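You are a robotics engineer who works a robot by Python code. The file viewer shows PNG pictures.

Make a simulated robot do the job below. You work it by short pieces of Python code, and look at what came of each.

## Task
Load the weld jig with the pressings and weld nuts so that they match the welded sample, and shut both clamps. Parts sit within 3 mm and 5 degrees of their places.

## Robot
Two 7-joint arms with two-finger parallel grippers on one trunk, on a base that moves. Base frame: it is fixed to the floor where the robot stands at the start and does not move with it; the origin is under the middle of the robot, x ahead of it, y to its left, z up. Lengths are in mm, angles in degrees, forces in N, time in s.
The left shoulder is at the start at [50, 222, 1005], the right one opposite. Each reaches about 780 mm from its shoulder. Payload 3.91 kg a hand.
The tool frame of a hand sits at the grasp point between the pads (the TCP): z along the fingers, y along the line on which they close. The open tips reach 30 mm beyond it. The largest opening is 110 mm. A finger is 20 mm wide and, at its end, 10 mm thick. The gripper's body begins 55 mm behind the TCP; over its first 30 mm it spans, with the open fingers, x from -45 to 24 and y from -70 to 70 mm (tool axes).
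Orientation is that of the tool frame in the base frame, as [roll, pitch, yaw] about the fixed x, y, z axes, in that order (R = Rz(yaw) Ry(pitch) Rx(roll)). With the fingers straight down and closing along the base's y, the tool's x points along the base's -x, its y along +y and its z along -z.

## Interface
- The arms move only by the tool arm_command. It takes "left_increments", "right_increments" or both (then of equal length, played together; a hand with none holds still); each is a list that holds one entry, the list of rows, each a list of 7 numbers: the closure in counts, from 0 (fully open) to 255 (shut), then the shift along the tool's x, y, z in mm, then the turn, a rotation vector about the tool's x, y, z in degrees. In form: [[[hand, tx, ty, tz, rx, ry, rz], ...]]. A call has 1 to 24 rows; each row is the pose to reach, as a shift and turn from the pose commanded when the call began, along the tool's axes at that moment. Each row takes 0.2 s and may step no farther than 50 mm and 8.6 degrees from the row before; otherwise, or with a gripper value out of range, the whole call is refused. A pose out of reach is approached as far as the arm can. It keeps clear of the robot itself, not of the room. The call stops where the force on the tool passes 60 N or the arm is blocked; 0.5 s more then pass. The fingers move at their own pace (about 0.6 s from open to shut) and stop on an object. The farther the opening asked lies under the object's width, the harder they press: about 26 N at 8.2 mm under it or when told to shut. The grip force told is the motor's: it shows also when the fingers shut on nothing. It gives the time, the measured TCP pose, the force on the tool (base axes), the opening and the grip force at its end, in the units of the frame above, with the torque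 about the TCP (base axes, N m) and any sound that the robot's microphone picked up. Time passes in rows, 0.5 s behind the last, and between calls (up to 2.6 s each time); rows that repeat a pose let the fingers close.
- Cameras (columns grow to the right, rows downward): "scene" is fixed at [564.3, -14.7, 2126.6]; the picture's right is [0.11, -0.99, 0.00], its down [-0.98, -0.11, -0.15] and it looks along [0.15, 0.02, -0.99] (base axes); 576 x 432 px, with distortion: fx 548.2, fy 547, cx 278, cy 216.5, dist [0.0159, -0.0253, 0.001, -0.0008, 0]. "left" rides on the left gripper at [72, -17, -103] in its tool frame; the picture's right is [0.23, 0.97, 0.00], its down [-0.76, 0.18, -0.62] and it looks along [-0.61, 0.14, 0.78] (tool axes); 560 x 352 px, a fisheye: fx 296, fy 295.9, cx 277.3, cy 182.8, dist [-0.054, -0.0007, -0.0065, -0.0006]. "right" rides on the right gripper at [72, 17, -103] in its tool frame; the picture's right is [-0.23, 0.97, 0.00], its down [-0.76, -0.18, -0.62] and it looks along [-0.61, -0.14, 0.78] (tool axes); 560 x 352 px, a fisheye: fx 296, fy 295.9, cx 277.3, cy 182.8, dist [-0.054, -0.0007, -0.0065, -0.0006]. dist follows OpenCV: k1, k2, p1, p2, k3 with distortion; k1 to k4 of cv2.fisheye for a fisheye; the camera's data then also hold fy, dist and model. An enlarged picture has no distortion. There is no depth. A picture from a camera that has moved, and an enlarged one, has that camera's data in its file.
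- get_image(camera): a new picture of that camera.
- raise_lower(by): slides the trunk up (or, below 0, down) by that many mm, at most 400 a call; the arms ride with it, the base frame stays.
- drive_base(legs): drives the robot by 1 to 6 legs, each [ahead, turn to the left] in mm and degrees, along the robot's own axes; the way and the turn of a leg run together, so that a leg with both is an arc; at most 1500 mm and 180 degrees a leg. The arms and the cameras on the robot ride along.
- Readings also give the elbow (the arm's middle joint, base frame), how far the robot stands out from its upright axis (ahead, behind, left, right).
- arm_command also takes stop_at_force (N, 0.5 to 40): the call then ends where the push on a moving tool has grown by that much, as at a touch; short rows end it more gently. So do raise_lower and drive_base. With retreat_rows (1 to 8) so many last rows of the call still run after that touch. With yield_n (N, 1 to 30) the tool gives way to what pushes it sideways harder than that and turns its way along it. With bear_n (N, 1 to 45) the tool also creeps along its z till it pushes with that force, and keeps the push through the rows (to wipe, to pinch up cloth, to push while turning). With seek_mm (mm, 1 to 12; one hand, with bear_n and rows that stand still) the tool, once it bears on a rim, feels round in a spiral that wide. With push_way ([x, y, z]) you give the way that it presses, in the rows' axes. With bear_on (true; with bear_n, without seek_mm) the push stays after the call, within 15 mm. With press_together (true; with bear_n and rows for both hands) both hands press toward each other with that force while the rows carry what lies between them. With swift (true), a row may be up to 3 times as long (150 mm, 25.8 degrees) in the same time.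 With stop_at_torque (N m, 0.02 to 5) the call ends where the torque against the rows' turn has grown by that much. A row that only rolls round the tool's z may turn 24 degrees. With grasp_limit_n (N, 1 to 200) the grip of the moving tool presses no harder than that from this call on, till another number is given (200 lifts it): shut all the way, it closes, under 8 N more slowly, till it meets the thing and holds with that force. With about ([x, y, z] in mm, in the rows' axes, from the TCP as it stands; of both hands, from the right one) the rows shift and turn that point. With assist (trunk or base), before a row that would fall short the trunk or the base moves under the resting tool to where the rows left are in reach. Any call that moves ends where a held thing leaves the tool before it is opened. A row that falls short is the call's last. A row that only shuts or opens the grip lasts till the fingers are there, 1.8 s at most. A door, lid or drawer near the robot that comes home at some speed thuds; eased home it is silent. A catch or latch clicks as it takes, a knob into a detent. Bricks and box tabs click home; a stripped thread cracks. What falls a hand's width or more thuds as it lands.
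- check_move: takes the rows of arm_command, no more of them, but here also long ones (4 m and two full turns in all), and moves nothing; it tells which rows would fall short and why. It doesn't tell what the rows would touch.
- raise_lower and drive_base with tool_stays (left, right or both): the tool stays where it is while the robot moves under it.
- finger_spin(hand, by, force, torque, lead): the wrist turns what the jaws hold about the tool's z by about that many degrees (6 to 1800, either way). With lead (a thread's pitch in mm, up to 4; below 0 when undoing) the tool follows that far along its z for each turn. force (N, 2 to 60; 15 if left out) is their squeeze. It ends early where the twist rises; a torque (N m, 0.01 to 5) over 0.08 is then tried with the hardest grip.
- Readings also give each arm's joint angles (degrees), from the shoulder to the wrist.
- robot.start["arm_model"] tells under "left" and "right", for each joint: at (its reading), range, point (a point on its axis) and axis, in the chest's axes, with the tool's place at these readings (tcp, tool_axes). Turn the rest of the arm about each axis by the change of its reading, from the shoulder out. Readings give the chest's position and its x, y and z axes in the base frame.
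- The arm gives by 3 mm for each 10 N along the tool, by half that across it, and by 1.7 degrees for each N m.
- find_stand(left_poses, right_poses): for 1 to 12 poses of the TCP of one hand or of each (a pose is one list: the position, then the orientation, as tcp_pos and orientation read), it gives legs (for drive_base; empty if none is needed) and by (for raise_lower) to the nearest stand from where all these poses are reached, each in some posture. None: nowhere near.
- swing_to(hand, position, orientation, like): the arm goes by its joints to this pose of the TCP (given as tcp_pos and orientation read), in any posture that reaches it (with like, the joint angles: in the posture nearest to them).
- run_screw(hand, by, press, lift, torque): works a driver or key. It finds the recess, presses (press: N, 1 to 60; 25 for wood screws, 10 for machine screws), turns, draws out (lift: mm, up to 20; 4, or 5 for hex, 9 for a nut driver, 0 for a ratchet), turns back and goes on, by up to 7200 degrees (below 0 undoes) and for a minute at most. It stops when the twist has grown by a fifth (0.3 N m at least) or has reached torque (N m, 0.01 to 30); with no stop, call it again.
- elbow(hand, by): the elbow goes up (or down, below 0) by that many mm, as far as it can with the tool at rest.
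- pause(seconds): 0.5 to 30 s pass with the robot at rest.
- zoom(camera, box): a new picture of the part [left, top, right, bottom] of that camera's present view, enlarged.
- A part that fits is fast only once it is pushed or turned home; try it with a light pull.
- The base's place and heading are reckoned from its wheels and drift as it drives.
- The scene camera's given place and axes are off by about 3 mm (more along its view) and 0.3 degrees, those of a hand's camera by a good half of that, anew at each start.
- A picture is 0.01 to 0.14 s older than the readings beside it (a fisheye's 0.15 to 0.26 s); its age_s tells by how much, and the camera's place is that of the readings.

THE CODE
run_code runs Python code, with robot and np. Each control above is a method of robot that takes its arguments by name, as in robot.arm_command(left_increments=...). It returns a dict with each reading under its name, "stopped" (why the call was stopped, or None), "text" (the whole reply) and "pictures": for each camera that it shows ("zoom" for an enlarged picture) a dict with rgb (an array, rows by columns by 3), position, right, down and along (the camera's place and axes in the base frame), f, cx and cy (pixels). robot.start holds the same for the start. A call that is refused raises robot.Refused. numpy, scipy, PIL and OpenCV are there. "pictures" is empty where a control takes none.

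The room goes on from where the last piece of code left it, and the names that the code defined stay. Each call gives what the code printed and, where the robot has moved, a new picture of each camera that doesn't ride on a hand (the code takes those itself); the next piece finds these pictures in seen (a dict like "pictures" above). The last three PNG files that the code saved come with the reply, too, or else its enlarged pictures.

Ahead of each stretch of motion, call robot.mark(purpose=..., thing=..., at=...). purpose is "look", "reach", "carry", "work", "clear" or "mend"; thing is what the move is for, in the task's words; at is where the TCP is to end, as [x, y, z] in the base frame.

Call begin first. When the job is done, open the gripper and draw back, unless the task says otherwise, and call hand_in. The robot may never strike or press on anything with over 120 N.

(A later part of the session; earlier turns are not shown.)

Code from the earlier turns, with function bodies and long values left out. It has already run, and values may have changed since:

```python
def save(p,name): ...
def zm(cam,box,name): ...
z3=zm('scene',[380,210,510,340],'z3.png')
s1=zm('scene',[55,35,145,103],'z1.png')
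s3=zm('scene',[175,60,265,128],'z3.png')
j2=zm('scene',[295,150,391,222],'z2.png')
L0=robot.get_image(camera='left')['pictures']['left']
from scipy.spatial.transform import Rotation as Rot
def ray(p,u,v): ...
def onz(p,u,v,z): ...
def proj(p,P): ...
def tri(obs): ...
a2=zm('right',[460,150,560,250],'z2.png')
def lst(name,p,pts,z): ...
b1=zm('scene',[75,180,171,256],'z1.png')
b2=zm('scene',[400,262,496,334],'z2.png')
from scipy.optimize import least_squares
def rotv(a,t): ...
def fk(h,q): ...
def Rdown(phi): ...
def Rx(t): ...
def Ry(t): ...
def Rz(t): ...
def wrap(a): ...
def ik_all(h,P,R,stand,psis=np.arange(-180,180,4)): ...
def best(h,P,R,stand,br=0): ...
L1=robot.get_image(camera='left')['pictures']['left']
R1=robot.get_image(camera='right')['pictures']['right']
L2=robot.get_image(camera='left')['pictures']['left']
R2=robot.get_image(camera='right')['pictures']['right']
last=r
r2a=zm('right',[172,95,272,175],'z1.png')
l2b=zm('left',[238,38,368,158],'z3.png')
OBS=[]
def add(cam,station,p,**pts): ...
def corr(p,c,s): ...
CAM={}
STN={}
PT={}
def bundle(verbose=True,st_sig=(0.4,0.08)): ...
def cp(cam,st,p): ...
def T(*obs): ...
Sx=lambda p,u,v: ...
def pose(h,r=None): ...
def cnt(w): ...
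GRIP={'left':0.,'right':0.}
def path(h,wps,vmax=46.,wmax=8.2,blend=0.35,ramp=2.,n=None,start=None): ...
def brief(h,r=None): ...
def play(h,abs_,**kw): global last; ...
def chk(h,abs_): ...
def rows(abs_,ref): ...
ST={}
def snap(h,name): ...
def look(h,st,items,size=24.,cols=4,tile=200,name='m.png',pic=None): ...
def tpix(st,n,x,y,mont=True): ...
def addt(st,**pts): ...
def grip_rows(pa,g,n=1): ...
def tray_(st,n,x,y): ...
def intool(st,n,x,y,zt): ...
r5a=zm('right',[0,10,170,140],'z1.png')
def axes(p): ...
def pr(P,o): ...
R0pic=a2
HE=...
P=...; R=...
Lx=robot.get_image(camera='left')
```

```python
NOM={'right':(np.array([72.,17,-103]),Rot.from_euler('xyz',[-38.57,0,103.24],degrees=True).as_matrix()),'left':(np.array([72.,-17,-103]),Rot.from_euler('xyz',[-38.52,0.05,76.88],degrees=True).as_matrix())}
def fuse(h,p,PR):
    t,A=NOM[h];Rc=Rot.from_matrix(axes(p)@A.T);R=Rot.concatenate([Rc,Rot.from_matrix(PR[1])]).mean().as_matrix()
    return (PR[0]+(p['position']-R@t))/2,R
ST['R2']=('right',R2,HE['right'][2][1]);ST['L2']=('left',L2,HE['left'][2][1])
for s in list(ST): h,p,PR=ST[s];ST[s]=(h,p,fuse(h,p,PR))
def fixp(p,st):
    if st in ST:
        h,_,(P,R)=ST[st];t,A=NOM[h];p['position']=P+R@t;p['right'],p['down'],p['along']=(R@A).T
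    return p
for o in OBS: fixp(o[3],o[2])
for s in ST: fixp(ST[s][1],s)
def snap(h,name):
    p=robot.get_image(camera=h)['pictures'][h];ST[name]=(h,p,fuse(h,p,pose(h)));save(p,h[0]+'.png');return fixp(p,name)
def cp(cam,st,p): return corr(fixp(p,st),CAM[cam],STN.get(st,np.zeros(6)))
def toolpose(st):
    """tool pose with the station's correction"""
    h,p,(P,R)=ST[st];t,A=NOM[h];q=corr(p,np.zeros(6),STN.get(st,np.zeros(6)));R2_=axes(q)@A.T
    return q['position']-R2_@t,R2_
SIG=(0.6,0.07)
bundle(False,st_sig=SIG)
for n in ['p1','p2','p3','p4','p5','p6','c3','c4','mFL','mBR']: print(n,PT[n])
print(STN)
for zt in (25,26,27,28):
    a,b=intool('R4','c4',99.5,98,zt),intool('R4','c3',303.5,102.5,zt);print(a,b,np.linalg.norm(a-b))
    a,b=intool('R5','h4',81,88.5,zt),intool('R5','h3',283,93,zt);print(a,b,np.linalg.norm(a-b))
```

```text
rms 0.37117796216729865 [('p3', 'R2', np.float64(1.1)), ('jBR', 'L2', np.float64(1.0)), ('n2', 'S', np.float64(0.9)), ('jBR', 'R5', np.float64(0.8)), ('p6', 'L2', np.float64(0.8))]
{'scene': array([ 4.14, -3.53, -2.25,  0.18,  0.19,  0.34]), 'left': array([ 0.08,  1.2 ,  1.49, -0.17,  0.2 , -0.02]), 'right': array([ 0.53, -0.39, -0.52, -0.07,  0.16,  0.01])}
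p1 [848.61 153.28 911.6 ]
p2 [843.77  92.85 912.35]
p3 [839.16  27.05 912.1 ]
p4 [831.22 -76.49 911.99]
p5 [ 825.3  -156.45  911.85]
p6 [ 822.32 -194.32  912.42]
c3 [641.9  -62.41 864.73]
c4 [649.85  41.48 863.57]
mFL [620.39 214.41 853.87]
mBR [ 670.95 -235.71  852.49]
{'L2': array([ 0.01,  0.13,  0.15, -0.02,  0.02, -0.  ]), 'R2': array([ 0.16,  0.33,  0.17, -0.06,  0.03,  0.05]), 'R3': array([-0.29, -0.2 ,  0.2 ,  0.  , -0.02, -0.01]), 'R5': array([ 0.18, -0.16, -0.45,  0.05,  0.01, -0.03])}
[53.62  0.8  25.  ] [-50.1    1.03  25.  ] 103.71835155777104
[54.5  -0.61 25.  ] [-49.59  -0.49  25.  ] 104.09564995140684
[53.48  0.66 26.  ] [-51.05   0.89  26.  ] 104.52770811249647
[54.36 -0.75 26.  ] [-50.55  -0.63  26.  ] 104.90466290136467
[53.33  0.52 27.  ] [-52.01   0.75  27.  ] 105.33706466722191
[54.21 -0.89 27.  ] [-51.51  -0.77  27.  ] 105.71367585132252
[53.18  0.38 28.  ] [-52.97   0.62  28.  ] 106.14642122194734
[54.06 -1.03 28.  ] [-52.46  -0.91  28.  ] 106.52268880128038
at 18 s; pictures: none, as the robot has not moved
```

```python
def tray_(st,n,x,y):
    h,s,z,u,v=tpix(st,n,x,y);o,d=ray(corr(fixp(z,st),CAM[h],np.zeros(6)),u,v);P,R=ST[st][2];return R.T@(o-P),R.T@d
H4,H3=intool('R5','h4',81,88.5,25.2),intool('R5','h3',283,93,25.2);print(H4,H3,intool('R4','c4',99.5,98,25.2),intool('R4','c3',303.5,102.5,25.2))
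def play(h,abs_,ref=None,**kw):
    global last
    ref=ref or pose(h);k=int(np.ceil(len(abs_)/24));sz=int(np.ceil(len(abs_)/k))
    for i in range(0,len(abs_),sz):
        seg=abs_[i:i+sz]
        last=robot.arm_command(**{h+'_increments':[rows(seg,ref)]},**kw);GRIP[h]=float(round(seg[-1][2]));ref=seg[-1][:2]
        if last['stopped']: break
    brief(h);return last
JA=-4.33;JC=np.array([835.1,-24.7,912.1]);Rt=Rdown(JA-90)
Pt=JC+[0,0,8.5]-Rt@((H4+H3)/2);print(Pt)
ref=toolpose('R5')
pa=path('right',[([812,-22,990],Rt),(Pt,Rt)],vmax=30,start=ref,blend=.5)
chk('right',pa)
play('right',pa,ref)
R6=snap('right','R6')
look('right','R6',['p3','p4'],size=36,name='m1.png')
look('scene','S',['p1','p2','p3','p5','p6'],size=36,name='m2.png')
```

```text
[53.62 -0.34 25.2 ] [-50.23  -0.2   25.2 ] [53.64 -0.39 25.2 ] [-50.21  -0.24  25.2 ]
[834.96 -22.99 945.8 ]
7 rows: every row is in reach
right t 19.7 stop None pos [834.7, -24.5, 944.8] ori [-179.7, 0.0, -94.9] F [-0.1, 0.2, -6.2] M [0.05, 0.02, -0.01] w 58.0 g 25.8 q [106.9, 32.7, -129.2, 88.6, -73.4, 61.4, 151.6] chest [316.3, 85.4, 1203.9] []
at 20 s; pictures: scene, r.png, m1.png, m2.png
```

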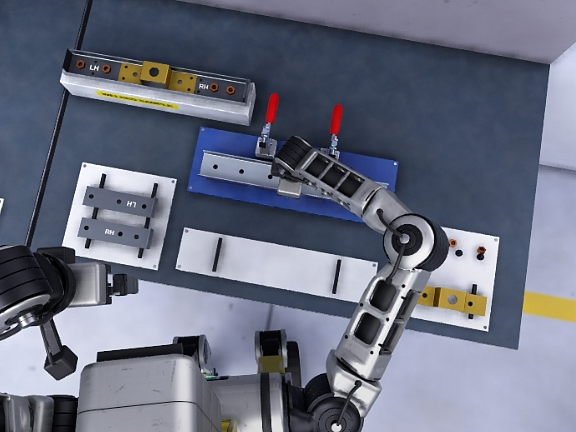

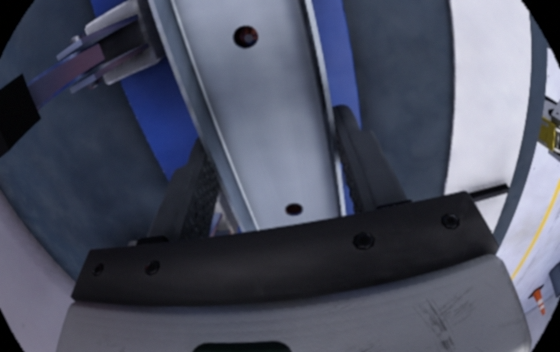

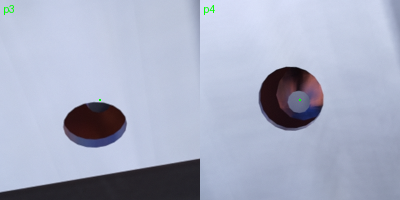

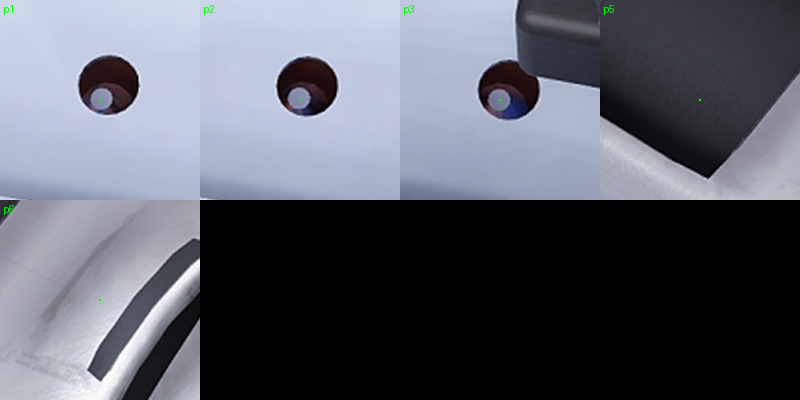

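```python
def tz(st,n,x,y,z):
    h,s,p,u,v=tpix(st,n,x,y);return onz(cp(h,s,p),u,v,z)
P,R=ST['R6'][2];print(P,Rot.from_matrix(R).as_euler('xyz',degrees=True))
zh=P[2]-25.2
for st,n,hp,pp in [('S','p1',(108.5,85),(101,98.5)),('S','p2',(307,86),(298.5,98)),('S','p3',(508.5,90),(498.5,99.5)),('R6','p4',(291,98.5),(299,101.5))]:
    print(n,tz(st,n,*hp,zh)-tz(st,n,*pp,912.1))
```

```text
[835.27 -24.79 945.53] [-179.69   -0.03  -94.81]
p1 [ 0.7  -2.2   8.23]
p2 [ 0.48 -2.02  8.23]
p3 [ 0.09 -1.9   8.23]
p4 [-0.15 -2.12  8.23]
at 20 s; pictures: none, as the robot has not moved
```

```python
print('block corner',T(Sx(j2,501,246),('right','R5',r5a,281,142),('right','R2',r2a,133,322)))
def rel(h,dP,dyaw=0,zs=None,g=None,first=2,ref=None):
    """rows: the sideways correction in the first rows, then the heights zs (relative)"""
    P,R=ref or pose(h);out=[]
    for i,z in enumerate(zs):
        t=min(1,(i+1)/first);out.append((P+np.array([dP[0]*t,dP[1]*t,z]),Rz(dyaw*t)@R,GRIP[h] if g is None else g))
    return out
zs=-np.cumsum([1.5,3,4,5,5,4,3,2.5,2,2,2,2])
play('right',rel('right',[0,2.05],0.2,zs),stop_at_force=11)
print(last['text'])
R7=snap('right','R7');print(ST['R7'][2][0])
look('right','R7',['p3','p4'],size=50,name='m1.png')
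look('scene','S',['p1','p2','p3'],size=36,name='m2.png')
```

```text
block corner (array([ 840.7, -225.9,  886.4]), [0.25, 0.52, 0.58])
right t 22.6 stop stopped in row 12 (right hand): the force on the tool changed by as much as was asked; the commanded pose now lies on the row's line, as far along as the tool got pos [835.2, -22.0, 918.1] ori [180.0, 0.1, -94.5] F [0.2, -0.2, -3.3] M [-0.16, 0.1, -0.01] w 58.0 g 26.1 q [101.1, 32.8, -126.1, 86.6, -77.4, 60.9, 152.1] chest [316.0, 85.3, 1203.7] []
time: 22.6
left_tcp_pos: [552.8, 232.0, 1420.4]
left_orientation: [-179.9, 0.1, -169.9]
left_force: [-0.4, 0.5, -0.5]
left_torque: [0.03, -0.02, 0.0]
left_gripper_width: 109.9
left_grasp_force: 0.0
left_joint angles: [163.2, 23.5, -106.1, 80.5, -25.2, 115.2, -117.2]
left_elbow: [393.5, 424.8, 1469.4]
right_tcp_pos: [835.2, -22.0, 918.1]
right_orientation: [180.0, 0.1, -94.5]
right_force: [0.2, -0.2, -3.3]
right_torque: [-0.16, 0.1, -0.01]
right_gripper_width: 58.0
right_grasp_force: 26.1
right_joint angles: [101.1, 32.8, -126.1, 86.6, -77.4, 60.9, 152.1]
right_elbow: [682.4, -226.8, 1242.9]
right joints allow a turn about the tool's z of: [20.0, -320.0]
trunk travel left (down, up): [-447.0, 36.0]
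robot x, y, heading: [317.8, 83.9, 9.8]
stands out: [553.0, 293.0, 393.0, 445.0]
chest position: [316.0, 85.3, 1203.7]
chest axes: [[0.9849, 0.1734, -0.0001], [-0.1734, 0.9849, 0.0002], [0.0002, -0.0001, 1.0]]
stopped in row 12 (right hand): the force on the tool changed by as much as was asked; the commanded pose now lies on the row's line, as far along as the tool got
[835.04 -21.88 918.12]
at 23 s; pictures: scene, r.png, m1.png, m2.png
```

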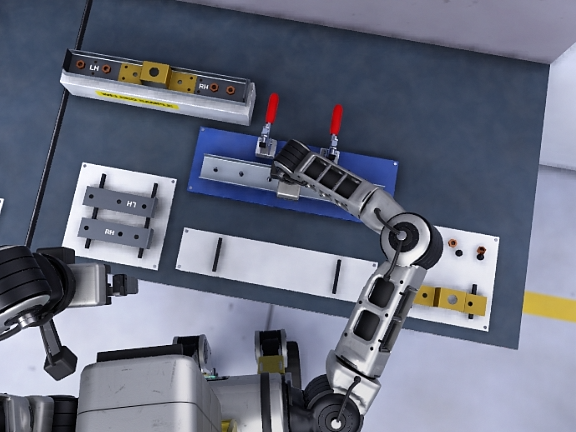

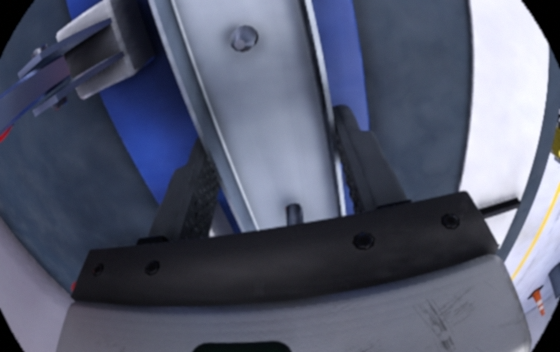

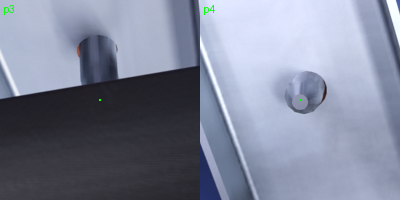

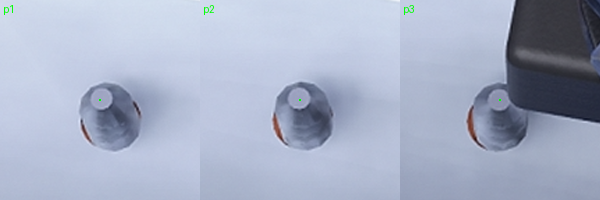

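```python
pa=rel('right',[0,0],0,[-1.5,-3,-3])
play('right',pa)
R8=snap('right','R8');print(ST['R8'][2][0])
Lq=lambda u,v:('left','L2',l2b,u,v)
print('RHf',T(Sx(b1,443.5,274.5),Lq(144.5,257)),T(Sx(b1,421,386),Lq(181,167)))
print('LHf',T(Sx(b1,468.5,95.5),Lq(98,367)),T(Sx(b1,444,205),Lq(131,285)))
for z in (890,895):
    print([onz(cp('scene','S',b1),u,v,z) for u,v in [(443.5,274.5),(421,386),(468.5,95.5),(444,205)]])
for n in ['RH4','RH5','RH6','LH1','LH2','LH3']: print(n,PT[n])
```

```text
right t 23.2 stop None pos [835.2, -22.0, 918.1] ori [180.0, 0.1, -94.5] F [-1.4, -0.5, 1.2] M [0.0, -0.08, 0.02] w 58.0 g 25.8 q [101.0, 32.8, -126.1, 86.4, -77.4, 61.0, 152.0] chest [314.2, 84.4, 1204.6] []
[835.08 -21.88 918.12]
RHf (array([697.6, 282.5, 897.6]), [0.27, 0.27]) (array([652.3, 287.1, 877.3]), [3.7, 3.7])
LHf (array([770.1, 282.6, 897.4]), [0.38, 0.38]) (array([726.2, 288.1, 874.4]), [4.37, 4.37])
[array([698.56, 284.58, 890.  ]), array([653.46, 287.21, 890.  ]), array([771.5 , 284.74, 890.  ]), array([726.34, 288.3 , 890.  ])]
[array([698.03, 283.36, 895.  ]), array([653.12, 285.98, 895.  ]), array([770.68, 283.52, 895.  ]), array([725.7 , 287.06, 895.  ])]
RH4 [685.77 437.26 867.2 ]
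RH5 [679.9  357.36 867.06]
RH6 [677.   319.64 866.89]
LH1 [749.68 312.03 866.42]
LH2 [754.91 371.58 867.1 ]
LH3 [760.18 436.86 868.94]
at 23 s; pictures: scene, r.png
```

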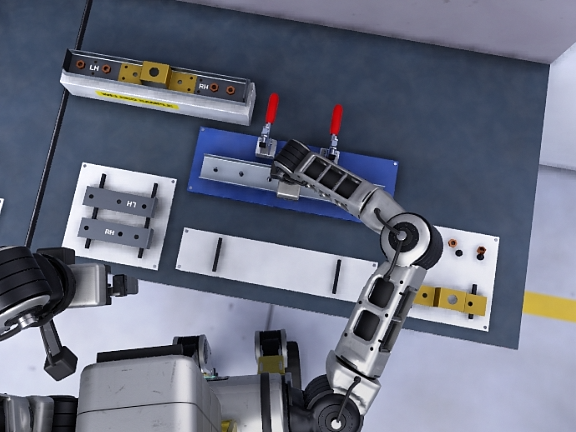

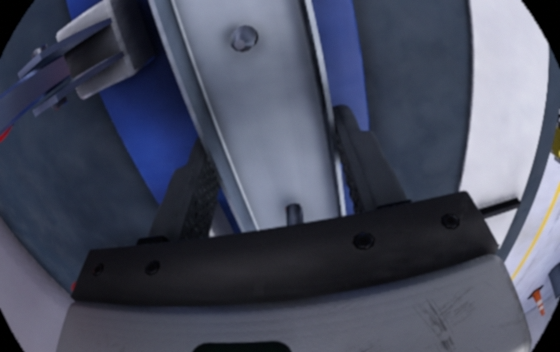

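```python
ref=ST['R8'][2];P,R=ref
Rr=Rdown(-4.27)
p1=[(P,R,cnt(74))]+path('right',[(P+[0,0,55],R,cnt(74))],start=ref,vmax=35,ramp=1.5)
p1=[(a,b,cnt(74)) for a,b,c in p1]
GRIP['right']=cnt(74)
p2=[(P,R,cnt(74))]+path('right',[(P+[-2,0,62],R,cnt(74)),([690,250,985],Rr,cnt(34)),([675.4,284.1,945],Rr,cnt(34))],start=ref,blend=.45)
chk('right',p2)
print([np.round(a) for a,b,c in p2])
```

```text
17 rows: every row is in reach
[array([835., -22., 918.]), array([835., -22., 929.]), array([833., -21., 961.]), array([823.,  -2., 980.]), array([811.,  21., 981.]), array([798.,  44., 981.]), array([786.,  67., 982.]), array([774.,  90., 982.]), array([762., 113., 983.]), array([750., 136., 983.]), array([738., 159., 983.]), array([726., 182., 984.]), array([713., 206., 984.]), array([701., 229., 985.]), array([687., 257., 976.]), array([678., 277., 953.]), array([675., 284., 945.])]
at 23 s; pictures: scene
```

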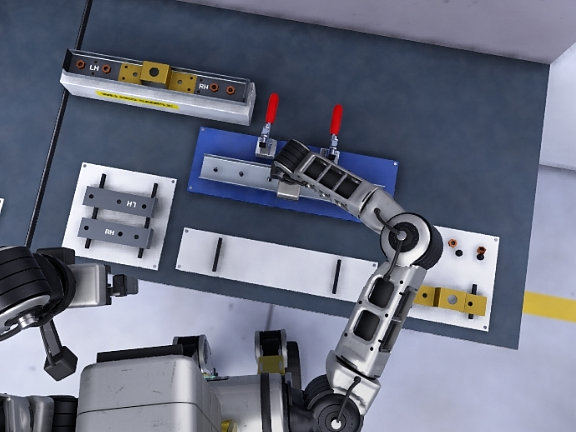

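```python
robot.mark(purpose='clear',thing='channel pressing',at=[815,-21,985])
p1=[(P,R,cnt(74))]+path('right',[(P+[0,0,50],R),(P+[-25,2,68],R)],start=ref,blend=.5)
play('right',p1,ref)
R9=snap('right','R9')
look('right','R9',['p3','p4'],size=60,name='m1.png')
robot.mark(purpose='reach',thing='RH pressing',at=[675,284,899])
ref=ST['R9'][2]
p2=path('right',[([760,40,995],Rdown(-70),cnt(60)),([685,255,985],Rr,cnt(34)),([675.4,284.1,945],Rr,cnt(34))],start=ref,blend=.5)
chk('right',p2)
play('right',p2,ref)
R10=snap('right','R10')
look('right','R10',['RH4','RH5','RH6','lFR','mFL','mBL',('fB',[697.8,282.7,897.5]),('fF',[653,285.4,897.5])],size=30,name='m2.png')
```

```text
right t 25.2 stop None pos [807.9, -20.3, 982.2] ori [-179.9, 0.1, -94.5] F [-0.4, 0.7, 0.3] M [0.02, 0.01, 0.01] w 74.2 g 0.0 q [110.0, 36.9, -124.2, 96.7, -75.7, 67.0, 156.7] chest [314.4, 84.5, 1204.5] []
14 rows: every row is in reach
right t 28.6 stop None pos [676.8, 284.6, 944.1] ori [179.8, -0.1, -4.1] F [-0.1, 0.4, 0.2] M [-0.03, 0.03, -0.02] w 34.9 g 0.1 q [95.1, -13.7, -110.5, 71.6, -77.9, 71.4, 96.6] chest [314.4, 84.5, 1204.5] []
at 29 s; pictures: scene, m1.png, r.png, m2.png
```

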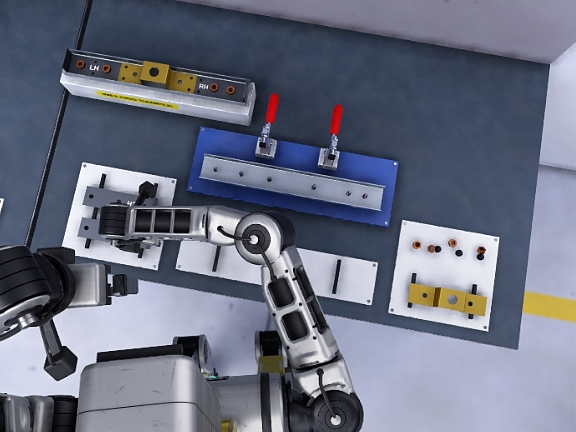

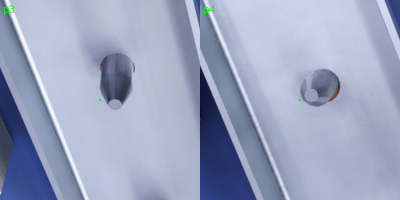

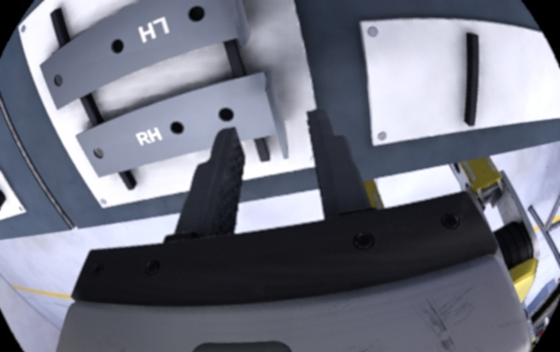

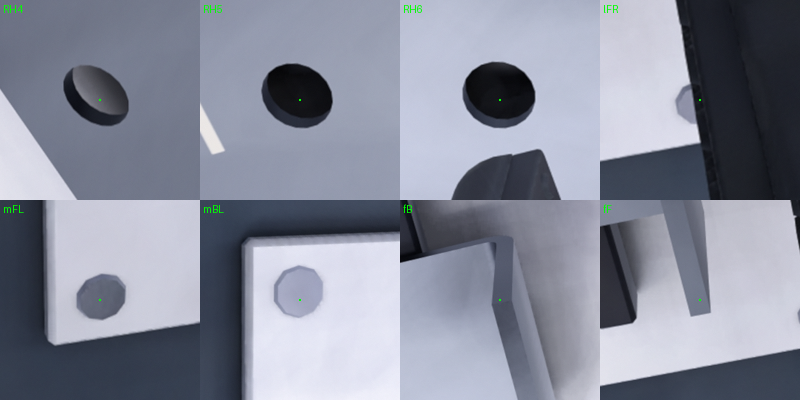

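```python
r=robot.get_image(camera='right');print(r['text'],r['pictures']['right']['position'],ST['R10'][1]['position'],r['pictures']['right']['age_s'])
look('right','R10',['RH4','RH5','RH6','LH1','mFL','mBL',('fB',[697.8,282.7,897.5]),('fF',[653,285.4,897.5]),'LH2','LH3','lFL','lBL'],size=30,name='m2.png')
look('scene','S',['p1','p2','p3','p4','p5','p6'],size=30,name='m1.png',cols=3)
```

```text
taken [ 749.5  263.  1048.4] [ 748.33  262.97 1047.88] 0.24
at 29 s; pictures: m2.png, m1.png
```

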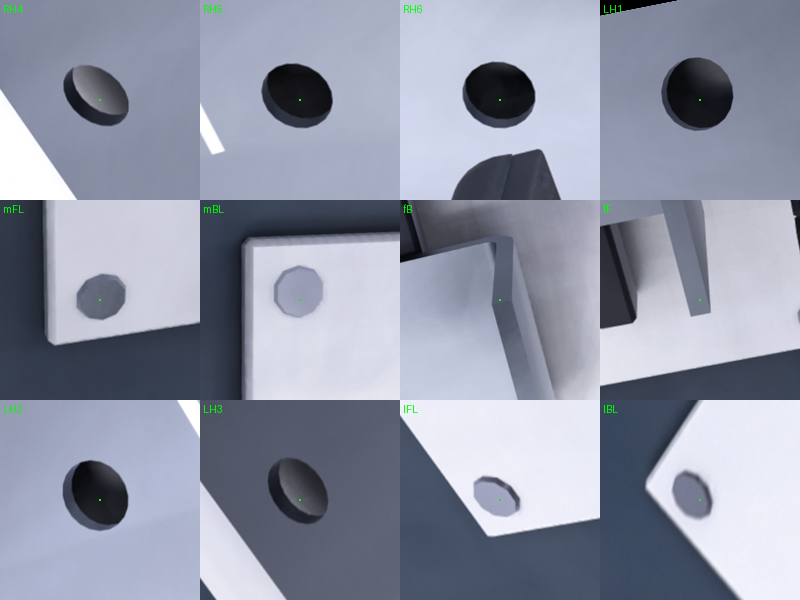

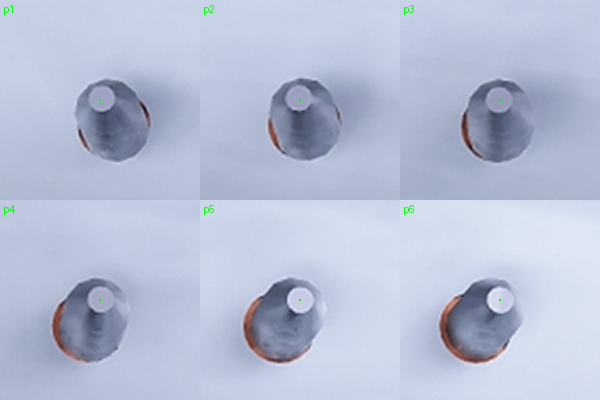

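```python
addt('R10',RH4=(96.5,95.5),RH5=(297,96),RH6=(499,95),LH1=(697.5,94),mFL=(101,297.5),mBL=(298.5,291.5),LH2=(95.5,495.5),LH3=(298,491),lFL=(495.5,497),lBL=(691.5,495))
bundle(False,st_sig=SIG)
for n in ['RH4','RH5','RH6','LH1','LH2','LH3','p1','p2','p3','p4','p5','p6']: print(n,PT[n])
fB=T(Sx(b1,443.5,274.5),tpix('R10','fB',502.5,303),Lq(144.5,257));fF=T(Sx(b1,421,386),tpix('R10','fF',700.5,314.5));print(fB,fF,STN['R10'])
ref=toolpose('R10');print(ref[0])
```

```text
rms 0.37355949394480165 [('jBR', 'L2', np.float64(1.1)), ('p3', 'R2', np.float64(1.0)), ('n2', 'S', np.float64(0.9)), ('jBR', 'R5', np.float64(0.8)), ('p6', 'L2', np.float64(0.8))]
{'scene': array([ 4.33, -3.16, -2.11,  0.21,  0.18,  0.41]), 'left': array([ 0.08,  1.2 ,  1.57, -0.2 ,  0.17,  0.03]), 'right': array([ 0.53, -0.24, -0.5 , -0.08,  0.14,  0.05])}
RH4 [686.36 437.1  867.48]
RH5 [680.42 357.26 867.58]
RH6 [677.47 319.42 867.22]
LH1 [750.19 311.9  866.65]
LH2 [755.4  371.36 867.81]
LH3 [761.09 437.06 867.89]
p1 [848.9  153.06 911.84]
p2 [844.    92.64 912.58]
p3 [839.3   26.87 912.27]
p4 [831.24 -76.63 912.2 ]
p5 [ 825.25 -156.56  912.08]
p6 [ 822.24 -194.42  912.6 ]
(array([697.6, 282.1, 899.7]), [0.39, 0.19, 0.34]) (array([653.1, 284.8, 902. ]), [0.58, 0.58]) [ 0.01  0.14  0.17 -0.01  0.01 -0.01]
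[677.74 284.68 944.59]
at 29 s; pictures: none, as the robot has not moved
```

```python
Rr=Rdown(-4.32)
pa=path('right',[([675.0,283.5,901.5],Rr,cnt(24))],vmax=20,start=ref)
play('right',grip_rows(pa,255,2),ref)
R11=snap('right','R11');print(ST['R11'][2][0])
look('right','R11',['RH4','RH5','RH6','LH1'],size=30,name='m1.png')
```

```text
right t 30.7 stop None pos [673.9, 285.7, 900.1] ori [179.9, 0.0, -4.7] F [1.0, -0.9, 0.6] M [-0.07, 0.0, 0.01] w 2.7 g 26.1 q [90.3, -14.8, -114.1, 69.6, -80.9, 67.4, 97.3] chest [314.4, 84.5, 1204.5] ['left_mean force: [-0.06, -0.32, -0.1]', 'right_mean force: [0.51, -0.21, 0.61]']
[674.79 284.91 900.87]
at 31 s; pictures: scene, r.png, m1.png
```

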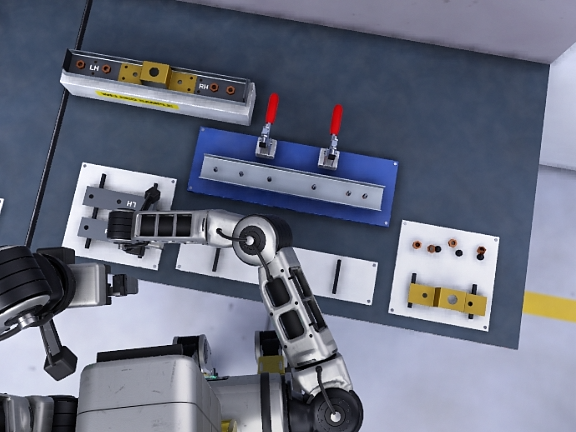

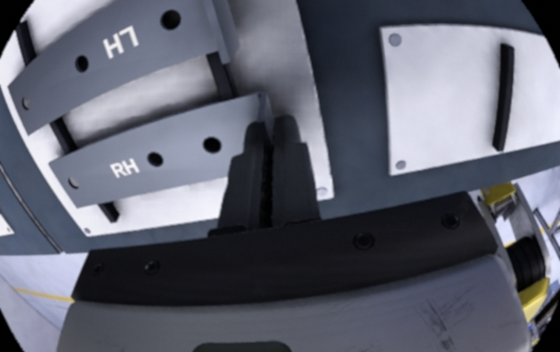

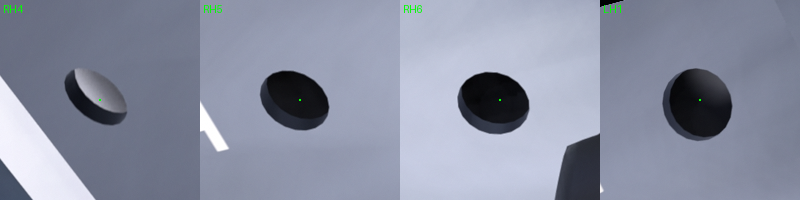

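```python
def fit3(st,names,pix,ds,z0):
    """three holes on a line, at distances ds; pose in the tool frame"""
    rs=[tray_(st,n,*p) for n,p in zip(names,pix)]
    def pts(x): return [x[:3]+d*np.array([np.cos(x[3])*np.cos(x[4]),np.sin(x[3])*np.cos(x[4]),np.sin(x[4])]) for d in ds]
    def f(x): return np.r_[np.concatenate([np.cross(P-o,d) for P,(o,d) in zip(pts(x),rs)])/0.1,(x[2]-z0)/1.,x[4]/0.02]
    Q=[o+d*(z0-o[2])/d[2] for o,d in rs];v=Q[-1]-Q[0]
    s=least_squares(f,np.r_[Q[0],np.arctan2(v[1],v[0]),0]);print('fit',np.array(pts(s.x)),'yaw',np.degrees(s.x[3]),'sag',np.degrees(s.x[4]),'res',np.abs(s.fun).max())
    return np.array(pts(s.x))
HR=fit3('R11',['RH6','RH5','RH4'],[(493.5,103),(294.5,100),(95.5,97)],[0,37.95,118.0],33.6)
def place_pose(H,Q,lift):
    """tool pose (fingers down) that puts the holes H (tool frame) over the points Q"""
    v=H[-1]-H[0];w=Q[-1]-Q[0]
    phi=np.degrees(np.arctan2(w[1],w[0])+np.arctan2(v[1],v[0]));R=Rdown(phi)
    return np.mean(Q,0)+[0,0,lift]-R@H.mean(0),R,phi
Q=np.array([PT['p6'],PT['p5'],PT['p4']])
Pt,Rt,phi=place_pose(HR,Q,10);print(Pt,phi)
robot.mark(purpose='carry',thing='RH pressing',at=[float(Pt[0]),float(Pt[1]),930])
ref=ST['R11'][2]
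pa=path('right',[(ref[0]+[2,-5,70],ref[1]),(Pt+[-8,15,18],Rt),(Pt,Rt)],start=ref,blend=.5,vmax=44)
chk('right',pa)
play('right',pa,ref)
R12=snap('right','R12');P,R=ST['R12'][2];print(P)
look('right','R12',['p6','p5','p4','jFR'],size=36,name='m1.png')
look('scene','S',['p4','p5','p6'],size=36,name='m2.png')
```

```text
fit [[  -0.32  -35.66   33.47]
 [  -0.35  -73.61   33.61]
 [  -0.4  -153.66   33.89]] yaw -90.03720959916289 sag 0.20136588269016756 res 0.5672304702924436
[ 819.86 -229.95  955.95] -4.410086050741236
16 rows: every row is in reach
right t 34.4 stop None pos [819.8, -231.3, 955.3] ori [180.0, 0.1, -4.3] F [0.5, 0.0, -1.5] M [-0.13, 0.01, 0.0] w 2.7 g 26.3 q [105.1, 66.6, -121.2, 92.5, -84.6, 72.6, 37.5] chest [314.6, 84.5, 1204.7] []
[ 820.77 -230.48  955.02]
at 34 s; pictures: scene, r.png, m1.png, m2.png
```

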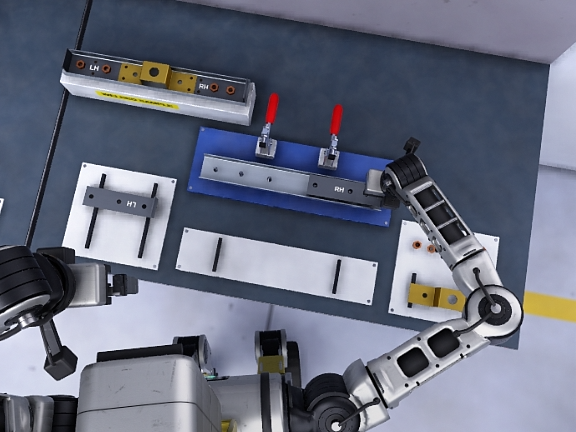

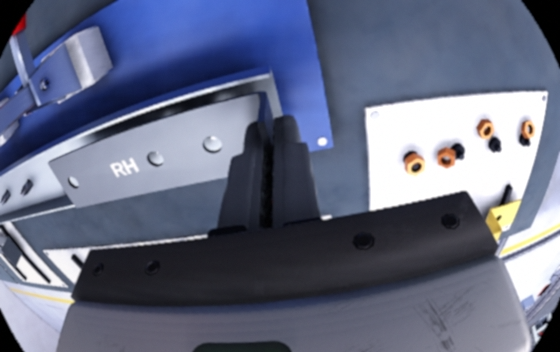

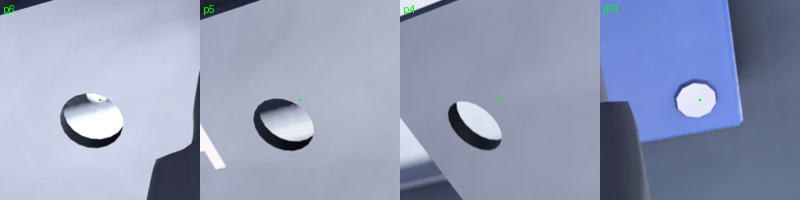

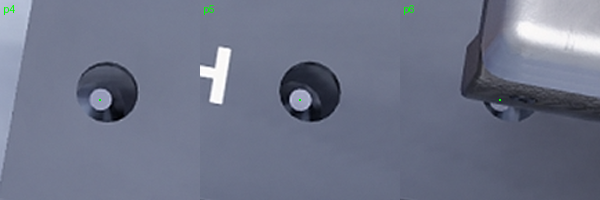

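```python
HR2=fit3('R12',['p6','p5','p4'],[(92,120.5),(284,124.5),(474.5,125.5)],[0,37.95,118.0],33.6)
W=P+HR2@R.T;print(W-Q)
for i,n,hp,pp in [(2,'p4',(107,91.5),(100.5,99)),(1,'p5',(310,92),(300.5,99))]:
    print(n,tz('S',n,*hp,W[i,2])-tz('S',n,*pp,912.2))
addt('R12',jFR=(696,100))
look('right','R12',['n1','n2','n3','n4','rBL','rBR','p3','p2'],size=40,name='m1.png',tile=240)
```

```text
fit [[  -0.27  -35.62   33.61]
 [  -0.15  -73.57   33.74]
 [   0.12 -153.62   34.01]] yaw -89.81083217849928 sag 0.19442432773799498 res 0.16966723325022756
[[ 0.83 -0.54  8.79]
 [ 0.71 -0.56  9.15]
 [ 0.81 -0.67  8.71]]
p4 [-0.4  -0.61  8.71]
p5 [-0.45 -0.57  9.03]
p2 out of view
at 34 s; pictures: m1.png
```

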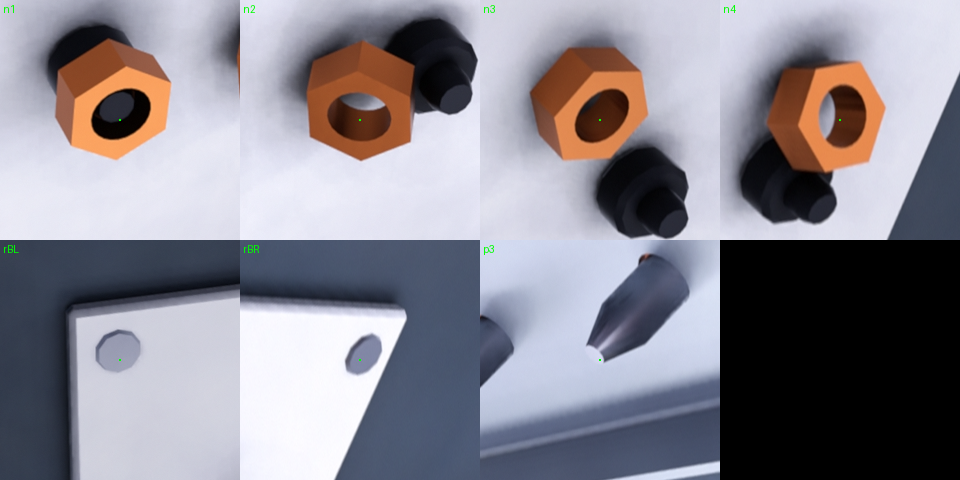

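```python
addt('R12',n1=(121,114),n2=(359,117),n3=(602,115),n4=(842,115),rBL=(118,351),rBR=(364,354.5),p3=(595,354))
NV={k:[] for k in ('n1','n2','n3','n4')}
def addv(st,n,pts,key=None): NV[key or n]+=[tpix(st,n,*p) for p in pts]
addv('R12','n1',[(130,62),(171,82),(165,131),(116,159),(73,139),(81,88)])
addv('R12','n2',[(358,74),(411,96),(410,141),(360,161),(310,139),(307,95)])
addv('R12','n3',[(597,71),(641,71),(648,113),(608,158),(563,160),(557,116)])
addv('R12','n4',[(818,63),(862,62),(885,108),(868,161),(824,171),(799,123)])
zs=-np.cumsum([2,4,5,5,4,3,2,1.5]);print(zs)
play('right',rel('right',[0.3,0.6],0,zs),stop_at_force=8)
R13=snap('right','R13');P,R=ST['R13'][2];print(P)
look('right','R13',['p6','p5','p4','jFR'],size=50,name='m1.png')
look('scene','S',['p4','p5','p6'],size=36,name='m2.png')
```

```text
[ -2.   -6.  -11.  -16.  -20.  -23.  -25.  -26.5]
right t 36.3 stop None pos [819.5, -230.2, 928.5] ori [-179.8, -0.1, -4.1] F [-1.0, 2.8, 2.6] M [-0.05, -0.03, -0.01] w 2.7 g 26.0 q [101.4, 65.8, -121.7, 91.3, -85.4, 68.6, 37.4] chest [314.3, 84.8, 1204.8] []
[ 820.78 -230.08  929.35]
at 36 s; pictures: scene, r.png, m1.png, m2.png
```

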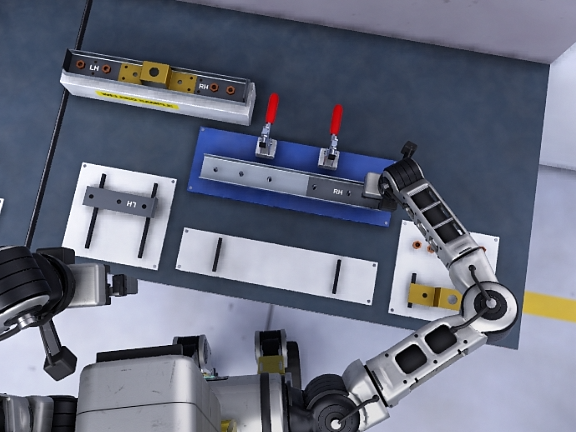

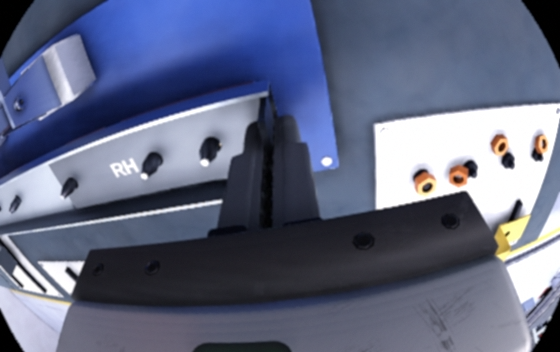

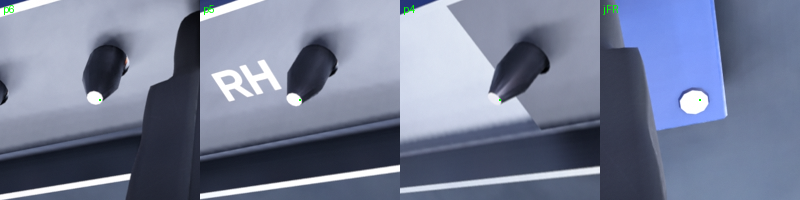

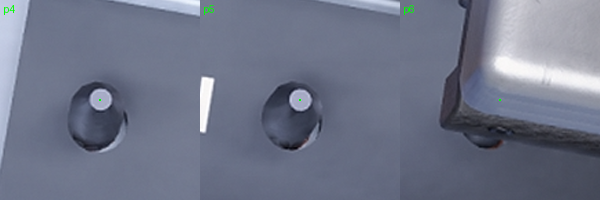

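```python
addt('R13',p6=(94.5,97.5),p5=(294,99.5),p4=(494.5,98),jFR=(694,101.5))
bundle(False,st_sig=SIG)
for n in ['hatL','hatT','n1','n2','n3','n4','rBL','rBR','LH1','LH2','LH3','p1','p2','p3','p4','p5','p6']: print(n,PT[n])
def sz(p,pts,z): return np.array([onz(cp('scene','S',p),u,v,z) for u,v in pts])
U=np.array([np.sin(np.radians(4.33)),np.cos(np.radians(4.33)),0]);N=np.array([U[1],-U[0],0])
def un(P,O): P=np.atleast_2d(P)-O;return np.stack([P@U,P@N],1)
O=PT['hatT'];zf=PT['hatL'][2]
print('holes',un(sz(b2,[(148.5,201.5),(420.5,252)],zf),O),sz(b2,[(148.5,201.5),(420.5,252)],zf))
print('corners',un(sz(b2,[(62,127),(47,243),(523,211),(509,327),(211,154),(196,270)],zf),O))
print('top',un(sz(b2,[(246,154),(231,273),(399,182),(383,300)],O[2]),O))
for z in (900,920,940,960):
    a=np.r_[sz(s1,[(161,185),(326,210)],z),sz(s3,[(250.5,173),(354.5,191)],z)];print(z,np.linalg.norm(np.diff(a,axis=0),axis=1),np.linalg.norm(a[0]-a[-1]),a[0],a[-1])
print('LH flange',sz(b1,[(468.5,95.5),(444,205)],900.5))
```

```text
rms 0.3865152190845856 [('p3', 'R2', np.float64(1.0)), ('jBR', 'L2', np.float64(1.0)), ('jBR', 'R5', np.float64(0.9)), ('p6', 'L2', np.float64(0.8)), ('n2', 'R2', np.float64(0.8))]
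{'scene': array([ 3.73, -3.06, -1.98,  0.22,  0.2 ,  0.31]), 'left': array([-0.05,  1.09,  1.55, -0.2 ,  0.22, -0.05]), 'right': array([ 0.58, -0.08, -0.46, -0.1 ,  0.19, -0.04])}
hatL [ 614.07 -353.19  865.32]
hatT [ 610.1  -404.95  900.88]
n1 [ 727.38 -327.55  870.11]
n2 [ 722.26 -360.77  865.44]
n3 [ 741.7  -411.26  862.17]
n4 [ 733.27 -477.68  865.11]
rBL [ 776.74 -299.16  854.31]
rBR [ 760.76 -512.63  854.66]
LH1 [749.85 311.99 866.88]
LH2 [754.95 371.44 868.02]
LH3 [760.52 437.11 868.13]
p1 [848.81 153.43 912.04]
p2 [844.02  93.03 912.8 ]
p3 [839.54  27.28 912.36]
p4 [831.55 -76.27 912.48]
p5 [ 825.53 -156.04  912.58]
p6 [ 822.85 -194.06  912.71]
holes [[ 51.91   0.05]
 [-52.31  -0.08]] [[ 614.07 -353.19  865.32]
 [ 606.06 -457.1   865.32]]
corners [[ 88.34  21.95]
 [ 87.61 -22.35]
 [-88.68  22.24]
 [-88.85 -21.85]
 [ 31.    22.1 ]
 [ 30.57 -22.15]]
top [[ 28.14  21.81]
 [ 27.64 -22.3 ]
 [-28.96  21.85]
 [-28.74 -21.91]]
900 [ 62.28 259.91  39.04] 361.2075633893921 [1068.13  501.7   900.  ] [1042.42  141.41  900.  ]
920 [ 61.27 255.68  38.4 ] 355.3295261946971 [1059.98  493.24  920.  ] [1034.69  138.81  920.  ]
940 [ 60.25 251.45  37.77] 349.45148900000214 [1051.84  484.78  940.  ] [1026.96  136.22  940.  ]
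960 [ 59.24 247.22  37.13] 343.5734518053071 [1043.69  476.32  960.  ] [1019.23  133.62  960.  ]
LH flange [[770.   282.3  900.5 ]
 [725.22 285.79 900.5 ]]
at 36 s; pictures: none, as the robot has not moved
```

```python
def play2(pl,pr_,refl=None,refr=None,check=False,**kw):
    global last
    n=max(len(pl),len(pr_));pl=pl+[pl[-1]]*(n-len(pl));pr_=pr_+[pr_[-1]]*(n-len(pr_))
    a=dict(left_increments=[rows(pl,refl or pose('left'))],right_increments=[rows(pr_,refr or pose('right'))])
    t=robot.check_move(**a)['text'];print(n,t)
    if check or 'every row is in reach' not in t: return None
    last=robot.arm_command(**a,**kw);GRIP['left']=float(round(pl[-1][2]));GRIP['right']=float(round(pr_[-1][2]))
    brief('left');brief('right');return last
ref=ST['R13'][2];P,R=ref
robot.mark(purpose='clear',thing='RH pressing',at=[818,-234,975])
GRIP['right']=cnt(17)
play('right',[(P,R,cnt(17))]+path('right',[(P+[0,0,42],R)],start=ref),ref)
robot.mark(purpose='reach',thing='LH pressing',at=[747.6,284,901])
Rl=Rdown(180-4.6)
pl=path('left',[([735,281,1040],Rl,cnt(34)),([747.6,284,945],Rl,cnt(34))],blend=.5,ramp=2.5)
pr_=path('right',[([640,-385,985],Rdown(-4.35),cnt(86)),([610.1,-405.1,950],Rdown(-4.35),cnt(86))],blend=.5,n=12)
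if play2(pl,pr_):
    L3=snap('left','L3');R14=snap('right','R14')
    PT['hatR']=np.array([606.06,-457.1,865.3])
    look('left','L3',['LH1','LH2','LH3','lBR','mBL','jFL',('fB',[770,282.3,900.5]),('fF',[725.2,285.8,900.5]),'lBL','p1','p2'],size=30,name='m1.png')
    look('right','R14',['hatL','hatT','hatR','rFL' if 'rFL' in PT else ('rFL',sz(z3,[(111.5,335)],854.4)[0]),('rFR',sz(z3,[(421.5,392)],854.4)[0])],size=36,name='m2.png',cols=5)
    save(dict(rgb=np.hstack([L3['rgb'],R14['rgb']])),'lr.png')
```

```text
right t 38.8 stop None pos [819.9, -231.7, 969.7] ori [-179.8, -0.1, -4.2] F [1.0, 0.3, 0.2] M [-0.01, -0.04, 0.01] w 17.0 g 0.1 q [105.9, 67.5, -119.2, 93.1, -84.5, 75.3, 37.4] chest [314.5, 84.4, 1204.7] []
14 every row is in reach
left t 42.0 stop None pos [747.5, 281.6, 945.6] ori [-179.9, -0.2, 175.3] F [0.3, -0.4, -0.3] M [0.01, 0.01, 0.02] w 35.1 g 0.1 q [106.3, 24.5, -126.3, 93.8, -74.9, 60.7, -134.1] chest [314.4, 84.6, 1205.1] []
right t 42.0 stop None pos [608.1, -405.2, 951.6] ori [-179.7, 0.1, -4.3] F [-1.0, 0.0, -0.7] M [-0.01, 0.01, 0.02] w 85.7 g 0.0 q [111.2, 122.1, -113.4, 113.9, -102.1, 89.9, 8.3] chest [314.4, 84.6, 1205.1] []
at 42 s; pictures: scene, m1.png, m2.png, lr.png
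```

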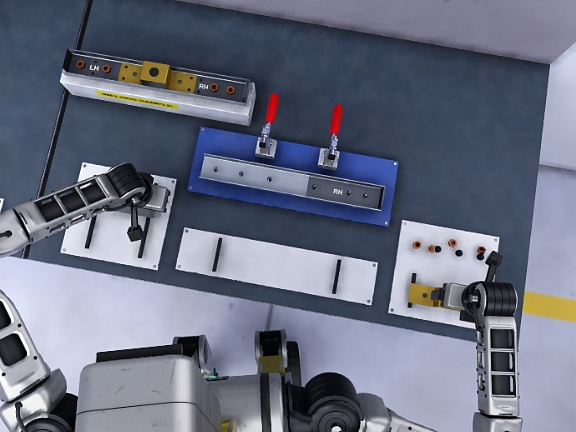

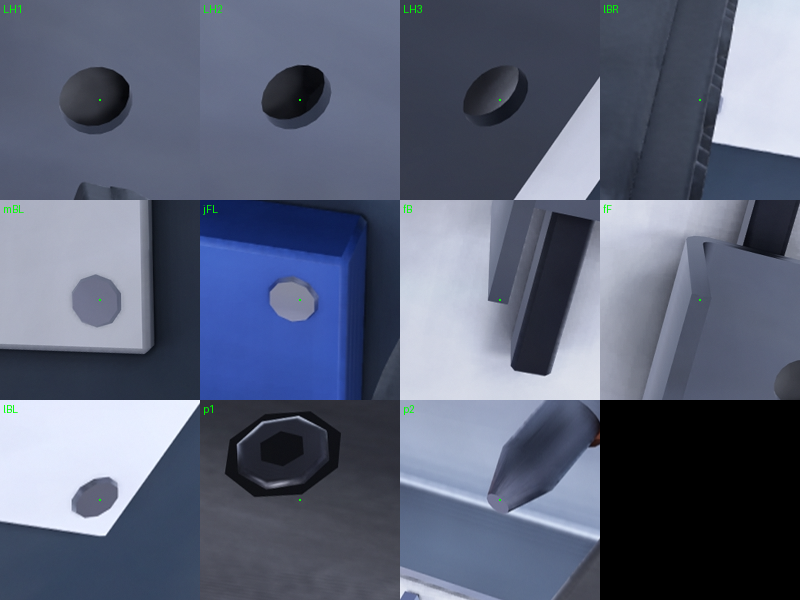

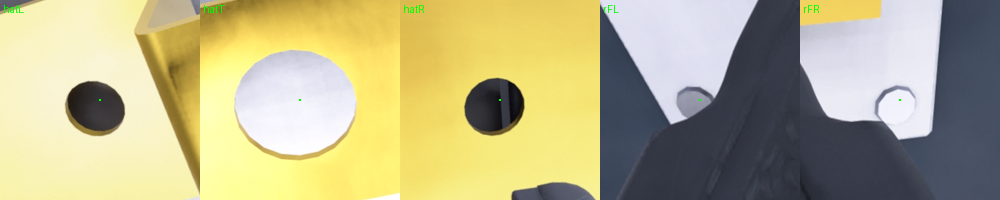

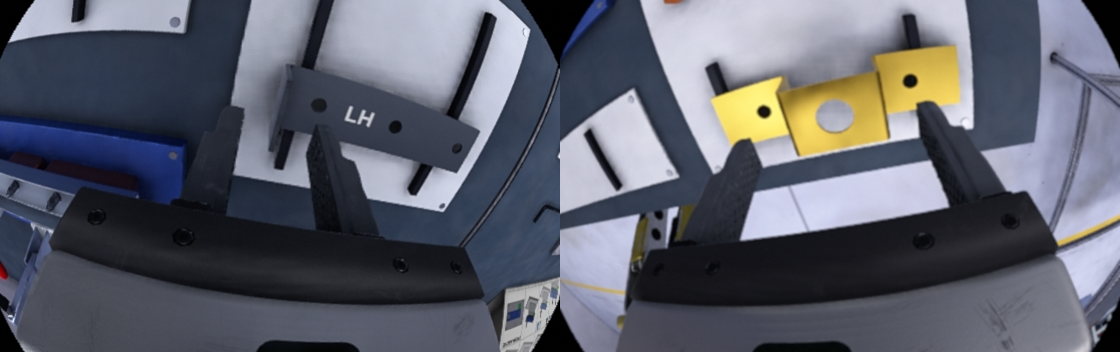

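```python
addt('L3',LH1=(96,100.5),LH2=(296.5,97),LH3=(495.5,96),mBL=(96.5,301),jFL=(293,300.5),lBL=(96,498),p2=(498.5,503.5))
addt('R14',hatL=(95,108.5),hatT=(295.5,105),hatR=(494.5,106.5),rFR=(897,106))
bundle(False,st_sig=SIG)
for n in ['hatL','hatT','hatR','LH1','LH2','LH3','p1','p2','p3']: print(n,PT[n])
fB=T(Sx(b1,468.5,95.5),tpix('L3','fB',498,302.5));fF=T(Sx(b1,444,205),tpix('L3','fF',700,299));print(fB,fF)
refl=toolpose('L3');refr=toolpose('R14')
v=PT['LH3']-PT['LH1'];al=np.degrees(np.arctan2(v[0],v[1]));v=PT['hatL']-PT['hatR'];ah=np.degrees(np.arctan2(v[0],v[1]));print(al,ah)
Pl=(fB[0]+fF[0])/2;Pl[2]=901.5
Ph=(PT['hatL']+PT['hatR'])/2;Ph[2]=907
pl=path('left',[(Pl,Rdown(180-al),cnt(24))],vmax=20,start=refl,n=5)
pr_=path('right',[(Ph,Rdown(-ah),cnt(78))],vmax=20,start=refr,n=5)
if play2(grip_rows(pl,255,2),grip_rows(pr_,255,2),refl,refr):
    L4=snap('left','L4');R15=snap('right','R15');print(ST['L4'][2][0],ST['R15'][2][0])
    look('left','L4',['LH1','LH2','LH3','jFL'],size=30,name='m1.png')
    look('right','R15',['hatL','hatT','hatR','n1'],size=36,name='m2.png')
    save(dict(rgb=np.hstack([L4['rgb'],R15['rgb']])),'lr.png')
```

```text
rms 0.4036355366485068 [('p3', 'R2', np.float64(1.0)), ('jFL', 'S', np.float64(1.0)), ('jBR', 'L2', np.float64(1.0)), ('p6', 'L2', np.float64(0.9)), ('LH3', 'L2', np.float64(0.9))]
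{'scene': array([ 3.73, -2.52, -1.66,  0.24,  0.2 ,  0.33]), 'left': array([-0.06,  1.07,  1.47, -0.21,  0.23,  0.03]), 'right': array([ 0.62, -0.03, -0.42, -0.08,  0.18, -0.01])}
hatL [ 613.57 -352.49  866.76]
hatT [ 609.85 -404.32  901.66]
hatR [ 605.85 -456.02  867.13]
LH1 [749.91 311.78 867.45]
LH2 [755.07 371.59 867.56]
LH3 [760.68 437.21 867.73]
p1 [848.75 153.35 912.15]
p2 [844.09  93.04 912.98]
p3 [839.5   27.24 912.33]
(array([770. , 282.2, 901.3]), [0.17, 0.17]) (array([725.6, 286.3, 898.7]), [0.12, 0.12])
4.906751627464169 4.2620124274756055
7 every row is in reach
left t 44.1 stop None pos [746.5, 286.9, 901.6] ori [-180.0, 0.2, 175.3] F [0.1, -1.7, 1.7] M [0.0, -0.02, -0.04] w 2.9 g 26.2 q [100.5, 24.2, -127.1, 91.9, -80.0, 57.3, -133.1] chest [314.4, 84.5, 1204.3] ['left_mean force: [-0.29, -0.1, 0.98]', 'right_mean force: [0.46, 0.27, 0.07]']
right t 44.1 stop None pos [610.0, -403.6, 906.2] ori [179.8, 0.1, -4.3] F [-0.3, -0.1, 0.7] M [-0.02, -0.01, -0.01] w 59.4 g 26.2 q [111.1, 120.9, -122.0, 111.7, -105.4, 81.6, 9.2] chest [314.4, 84.5, 1204.3] ['left_mean force: [-0.29, -0.1, 0.98]', 'right_mean force: [0.46, 0.27, 0.07]']
[747.12 287.45 901.3 ] [ 610.89 -403.18  907.06]
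n1 out of view
at 44 s; pictures: scene, m1.png, m2.png, lr.png
```

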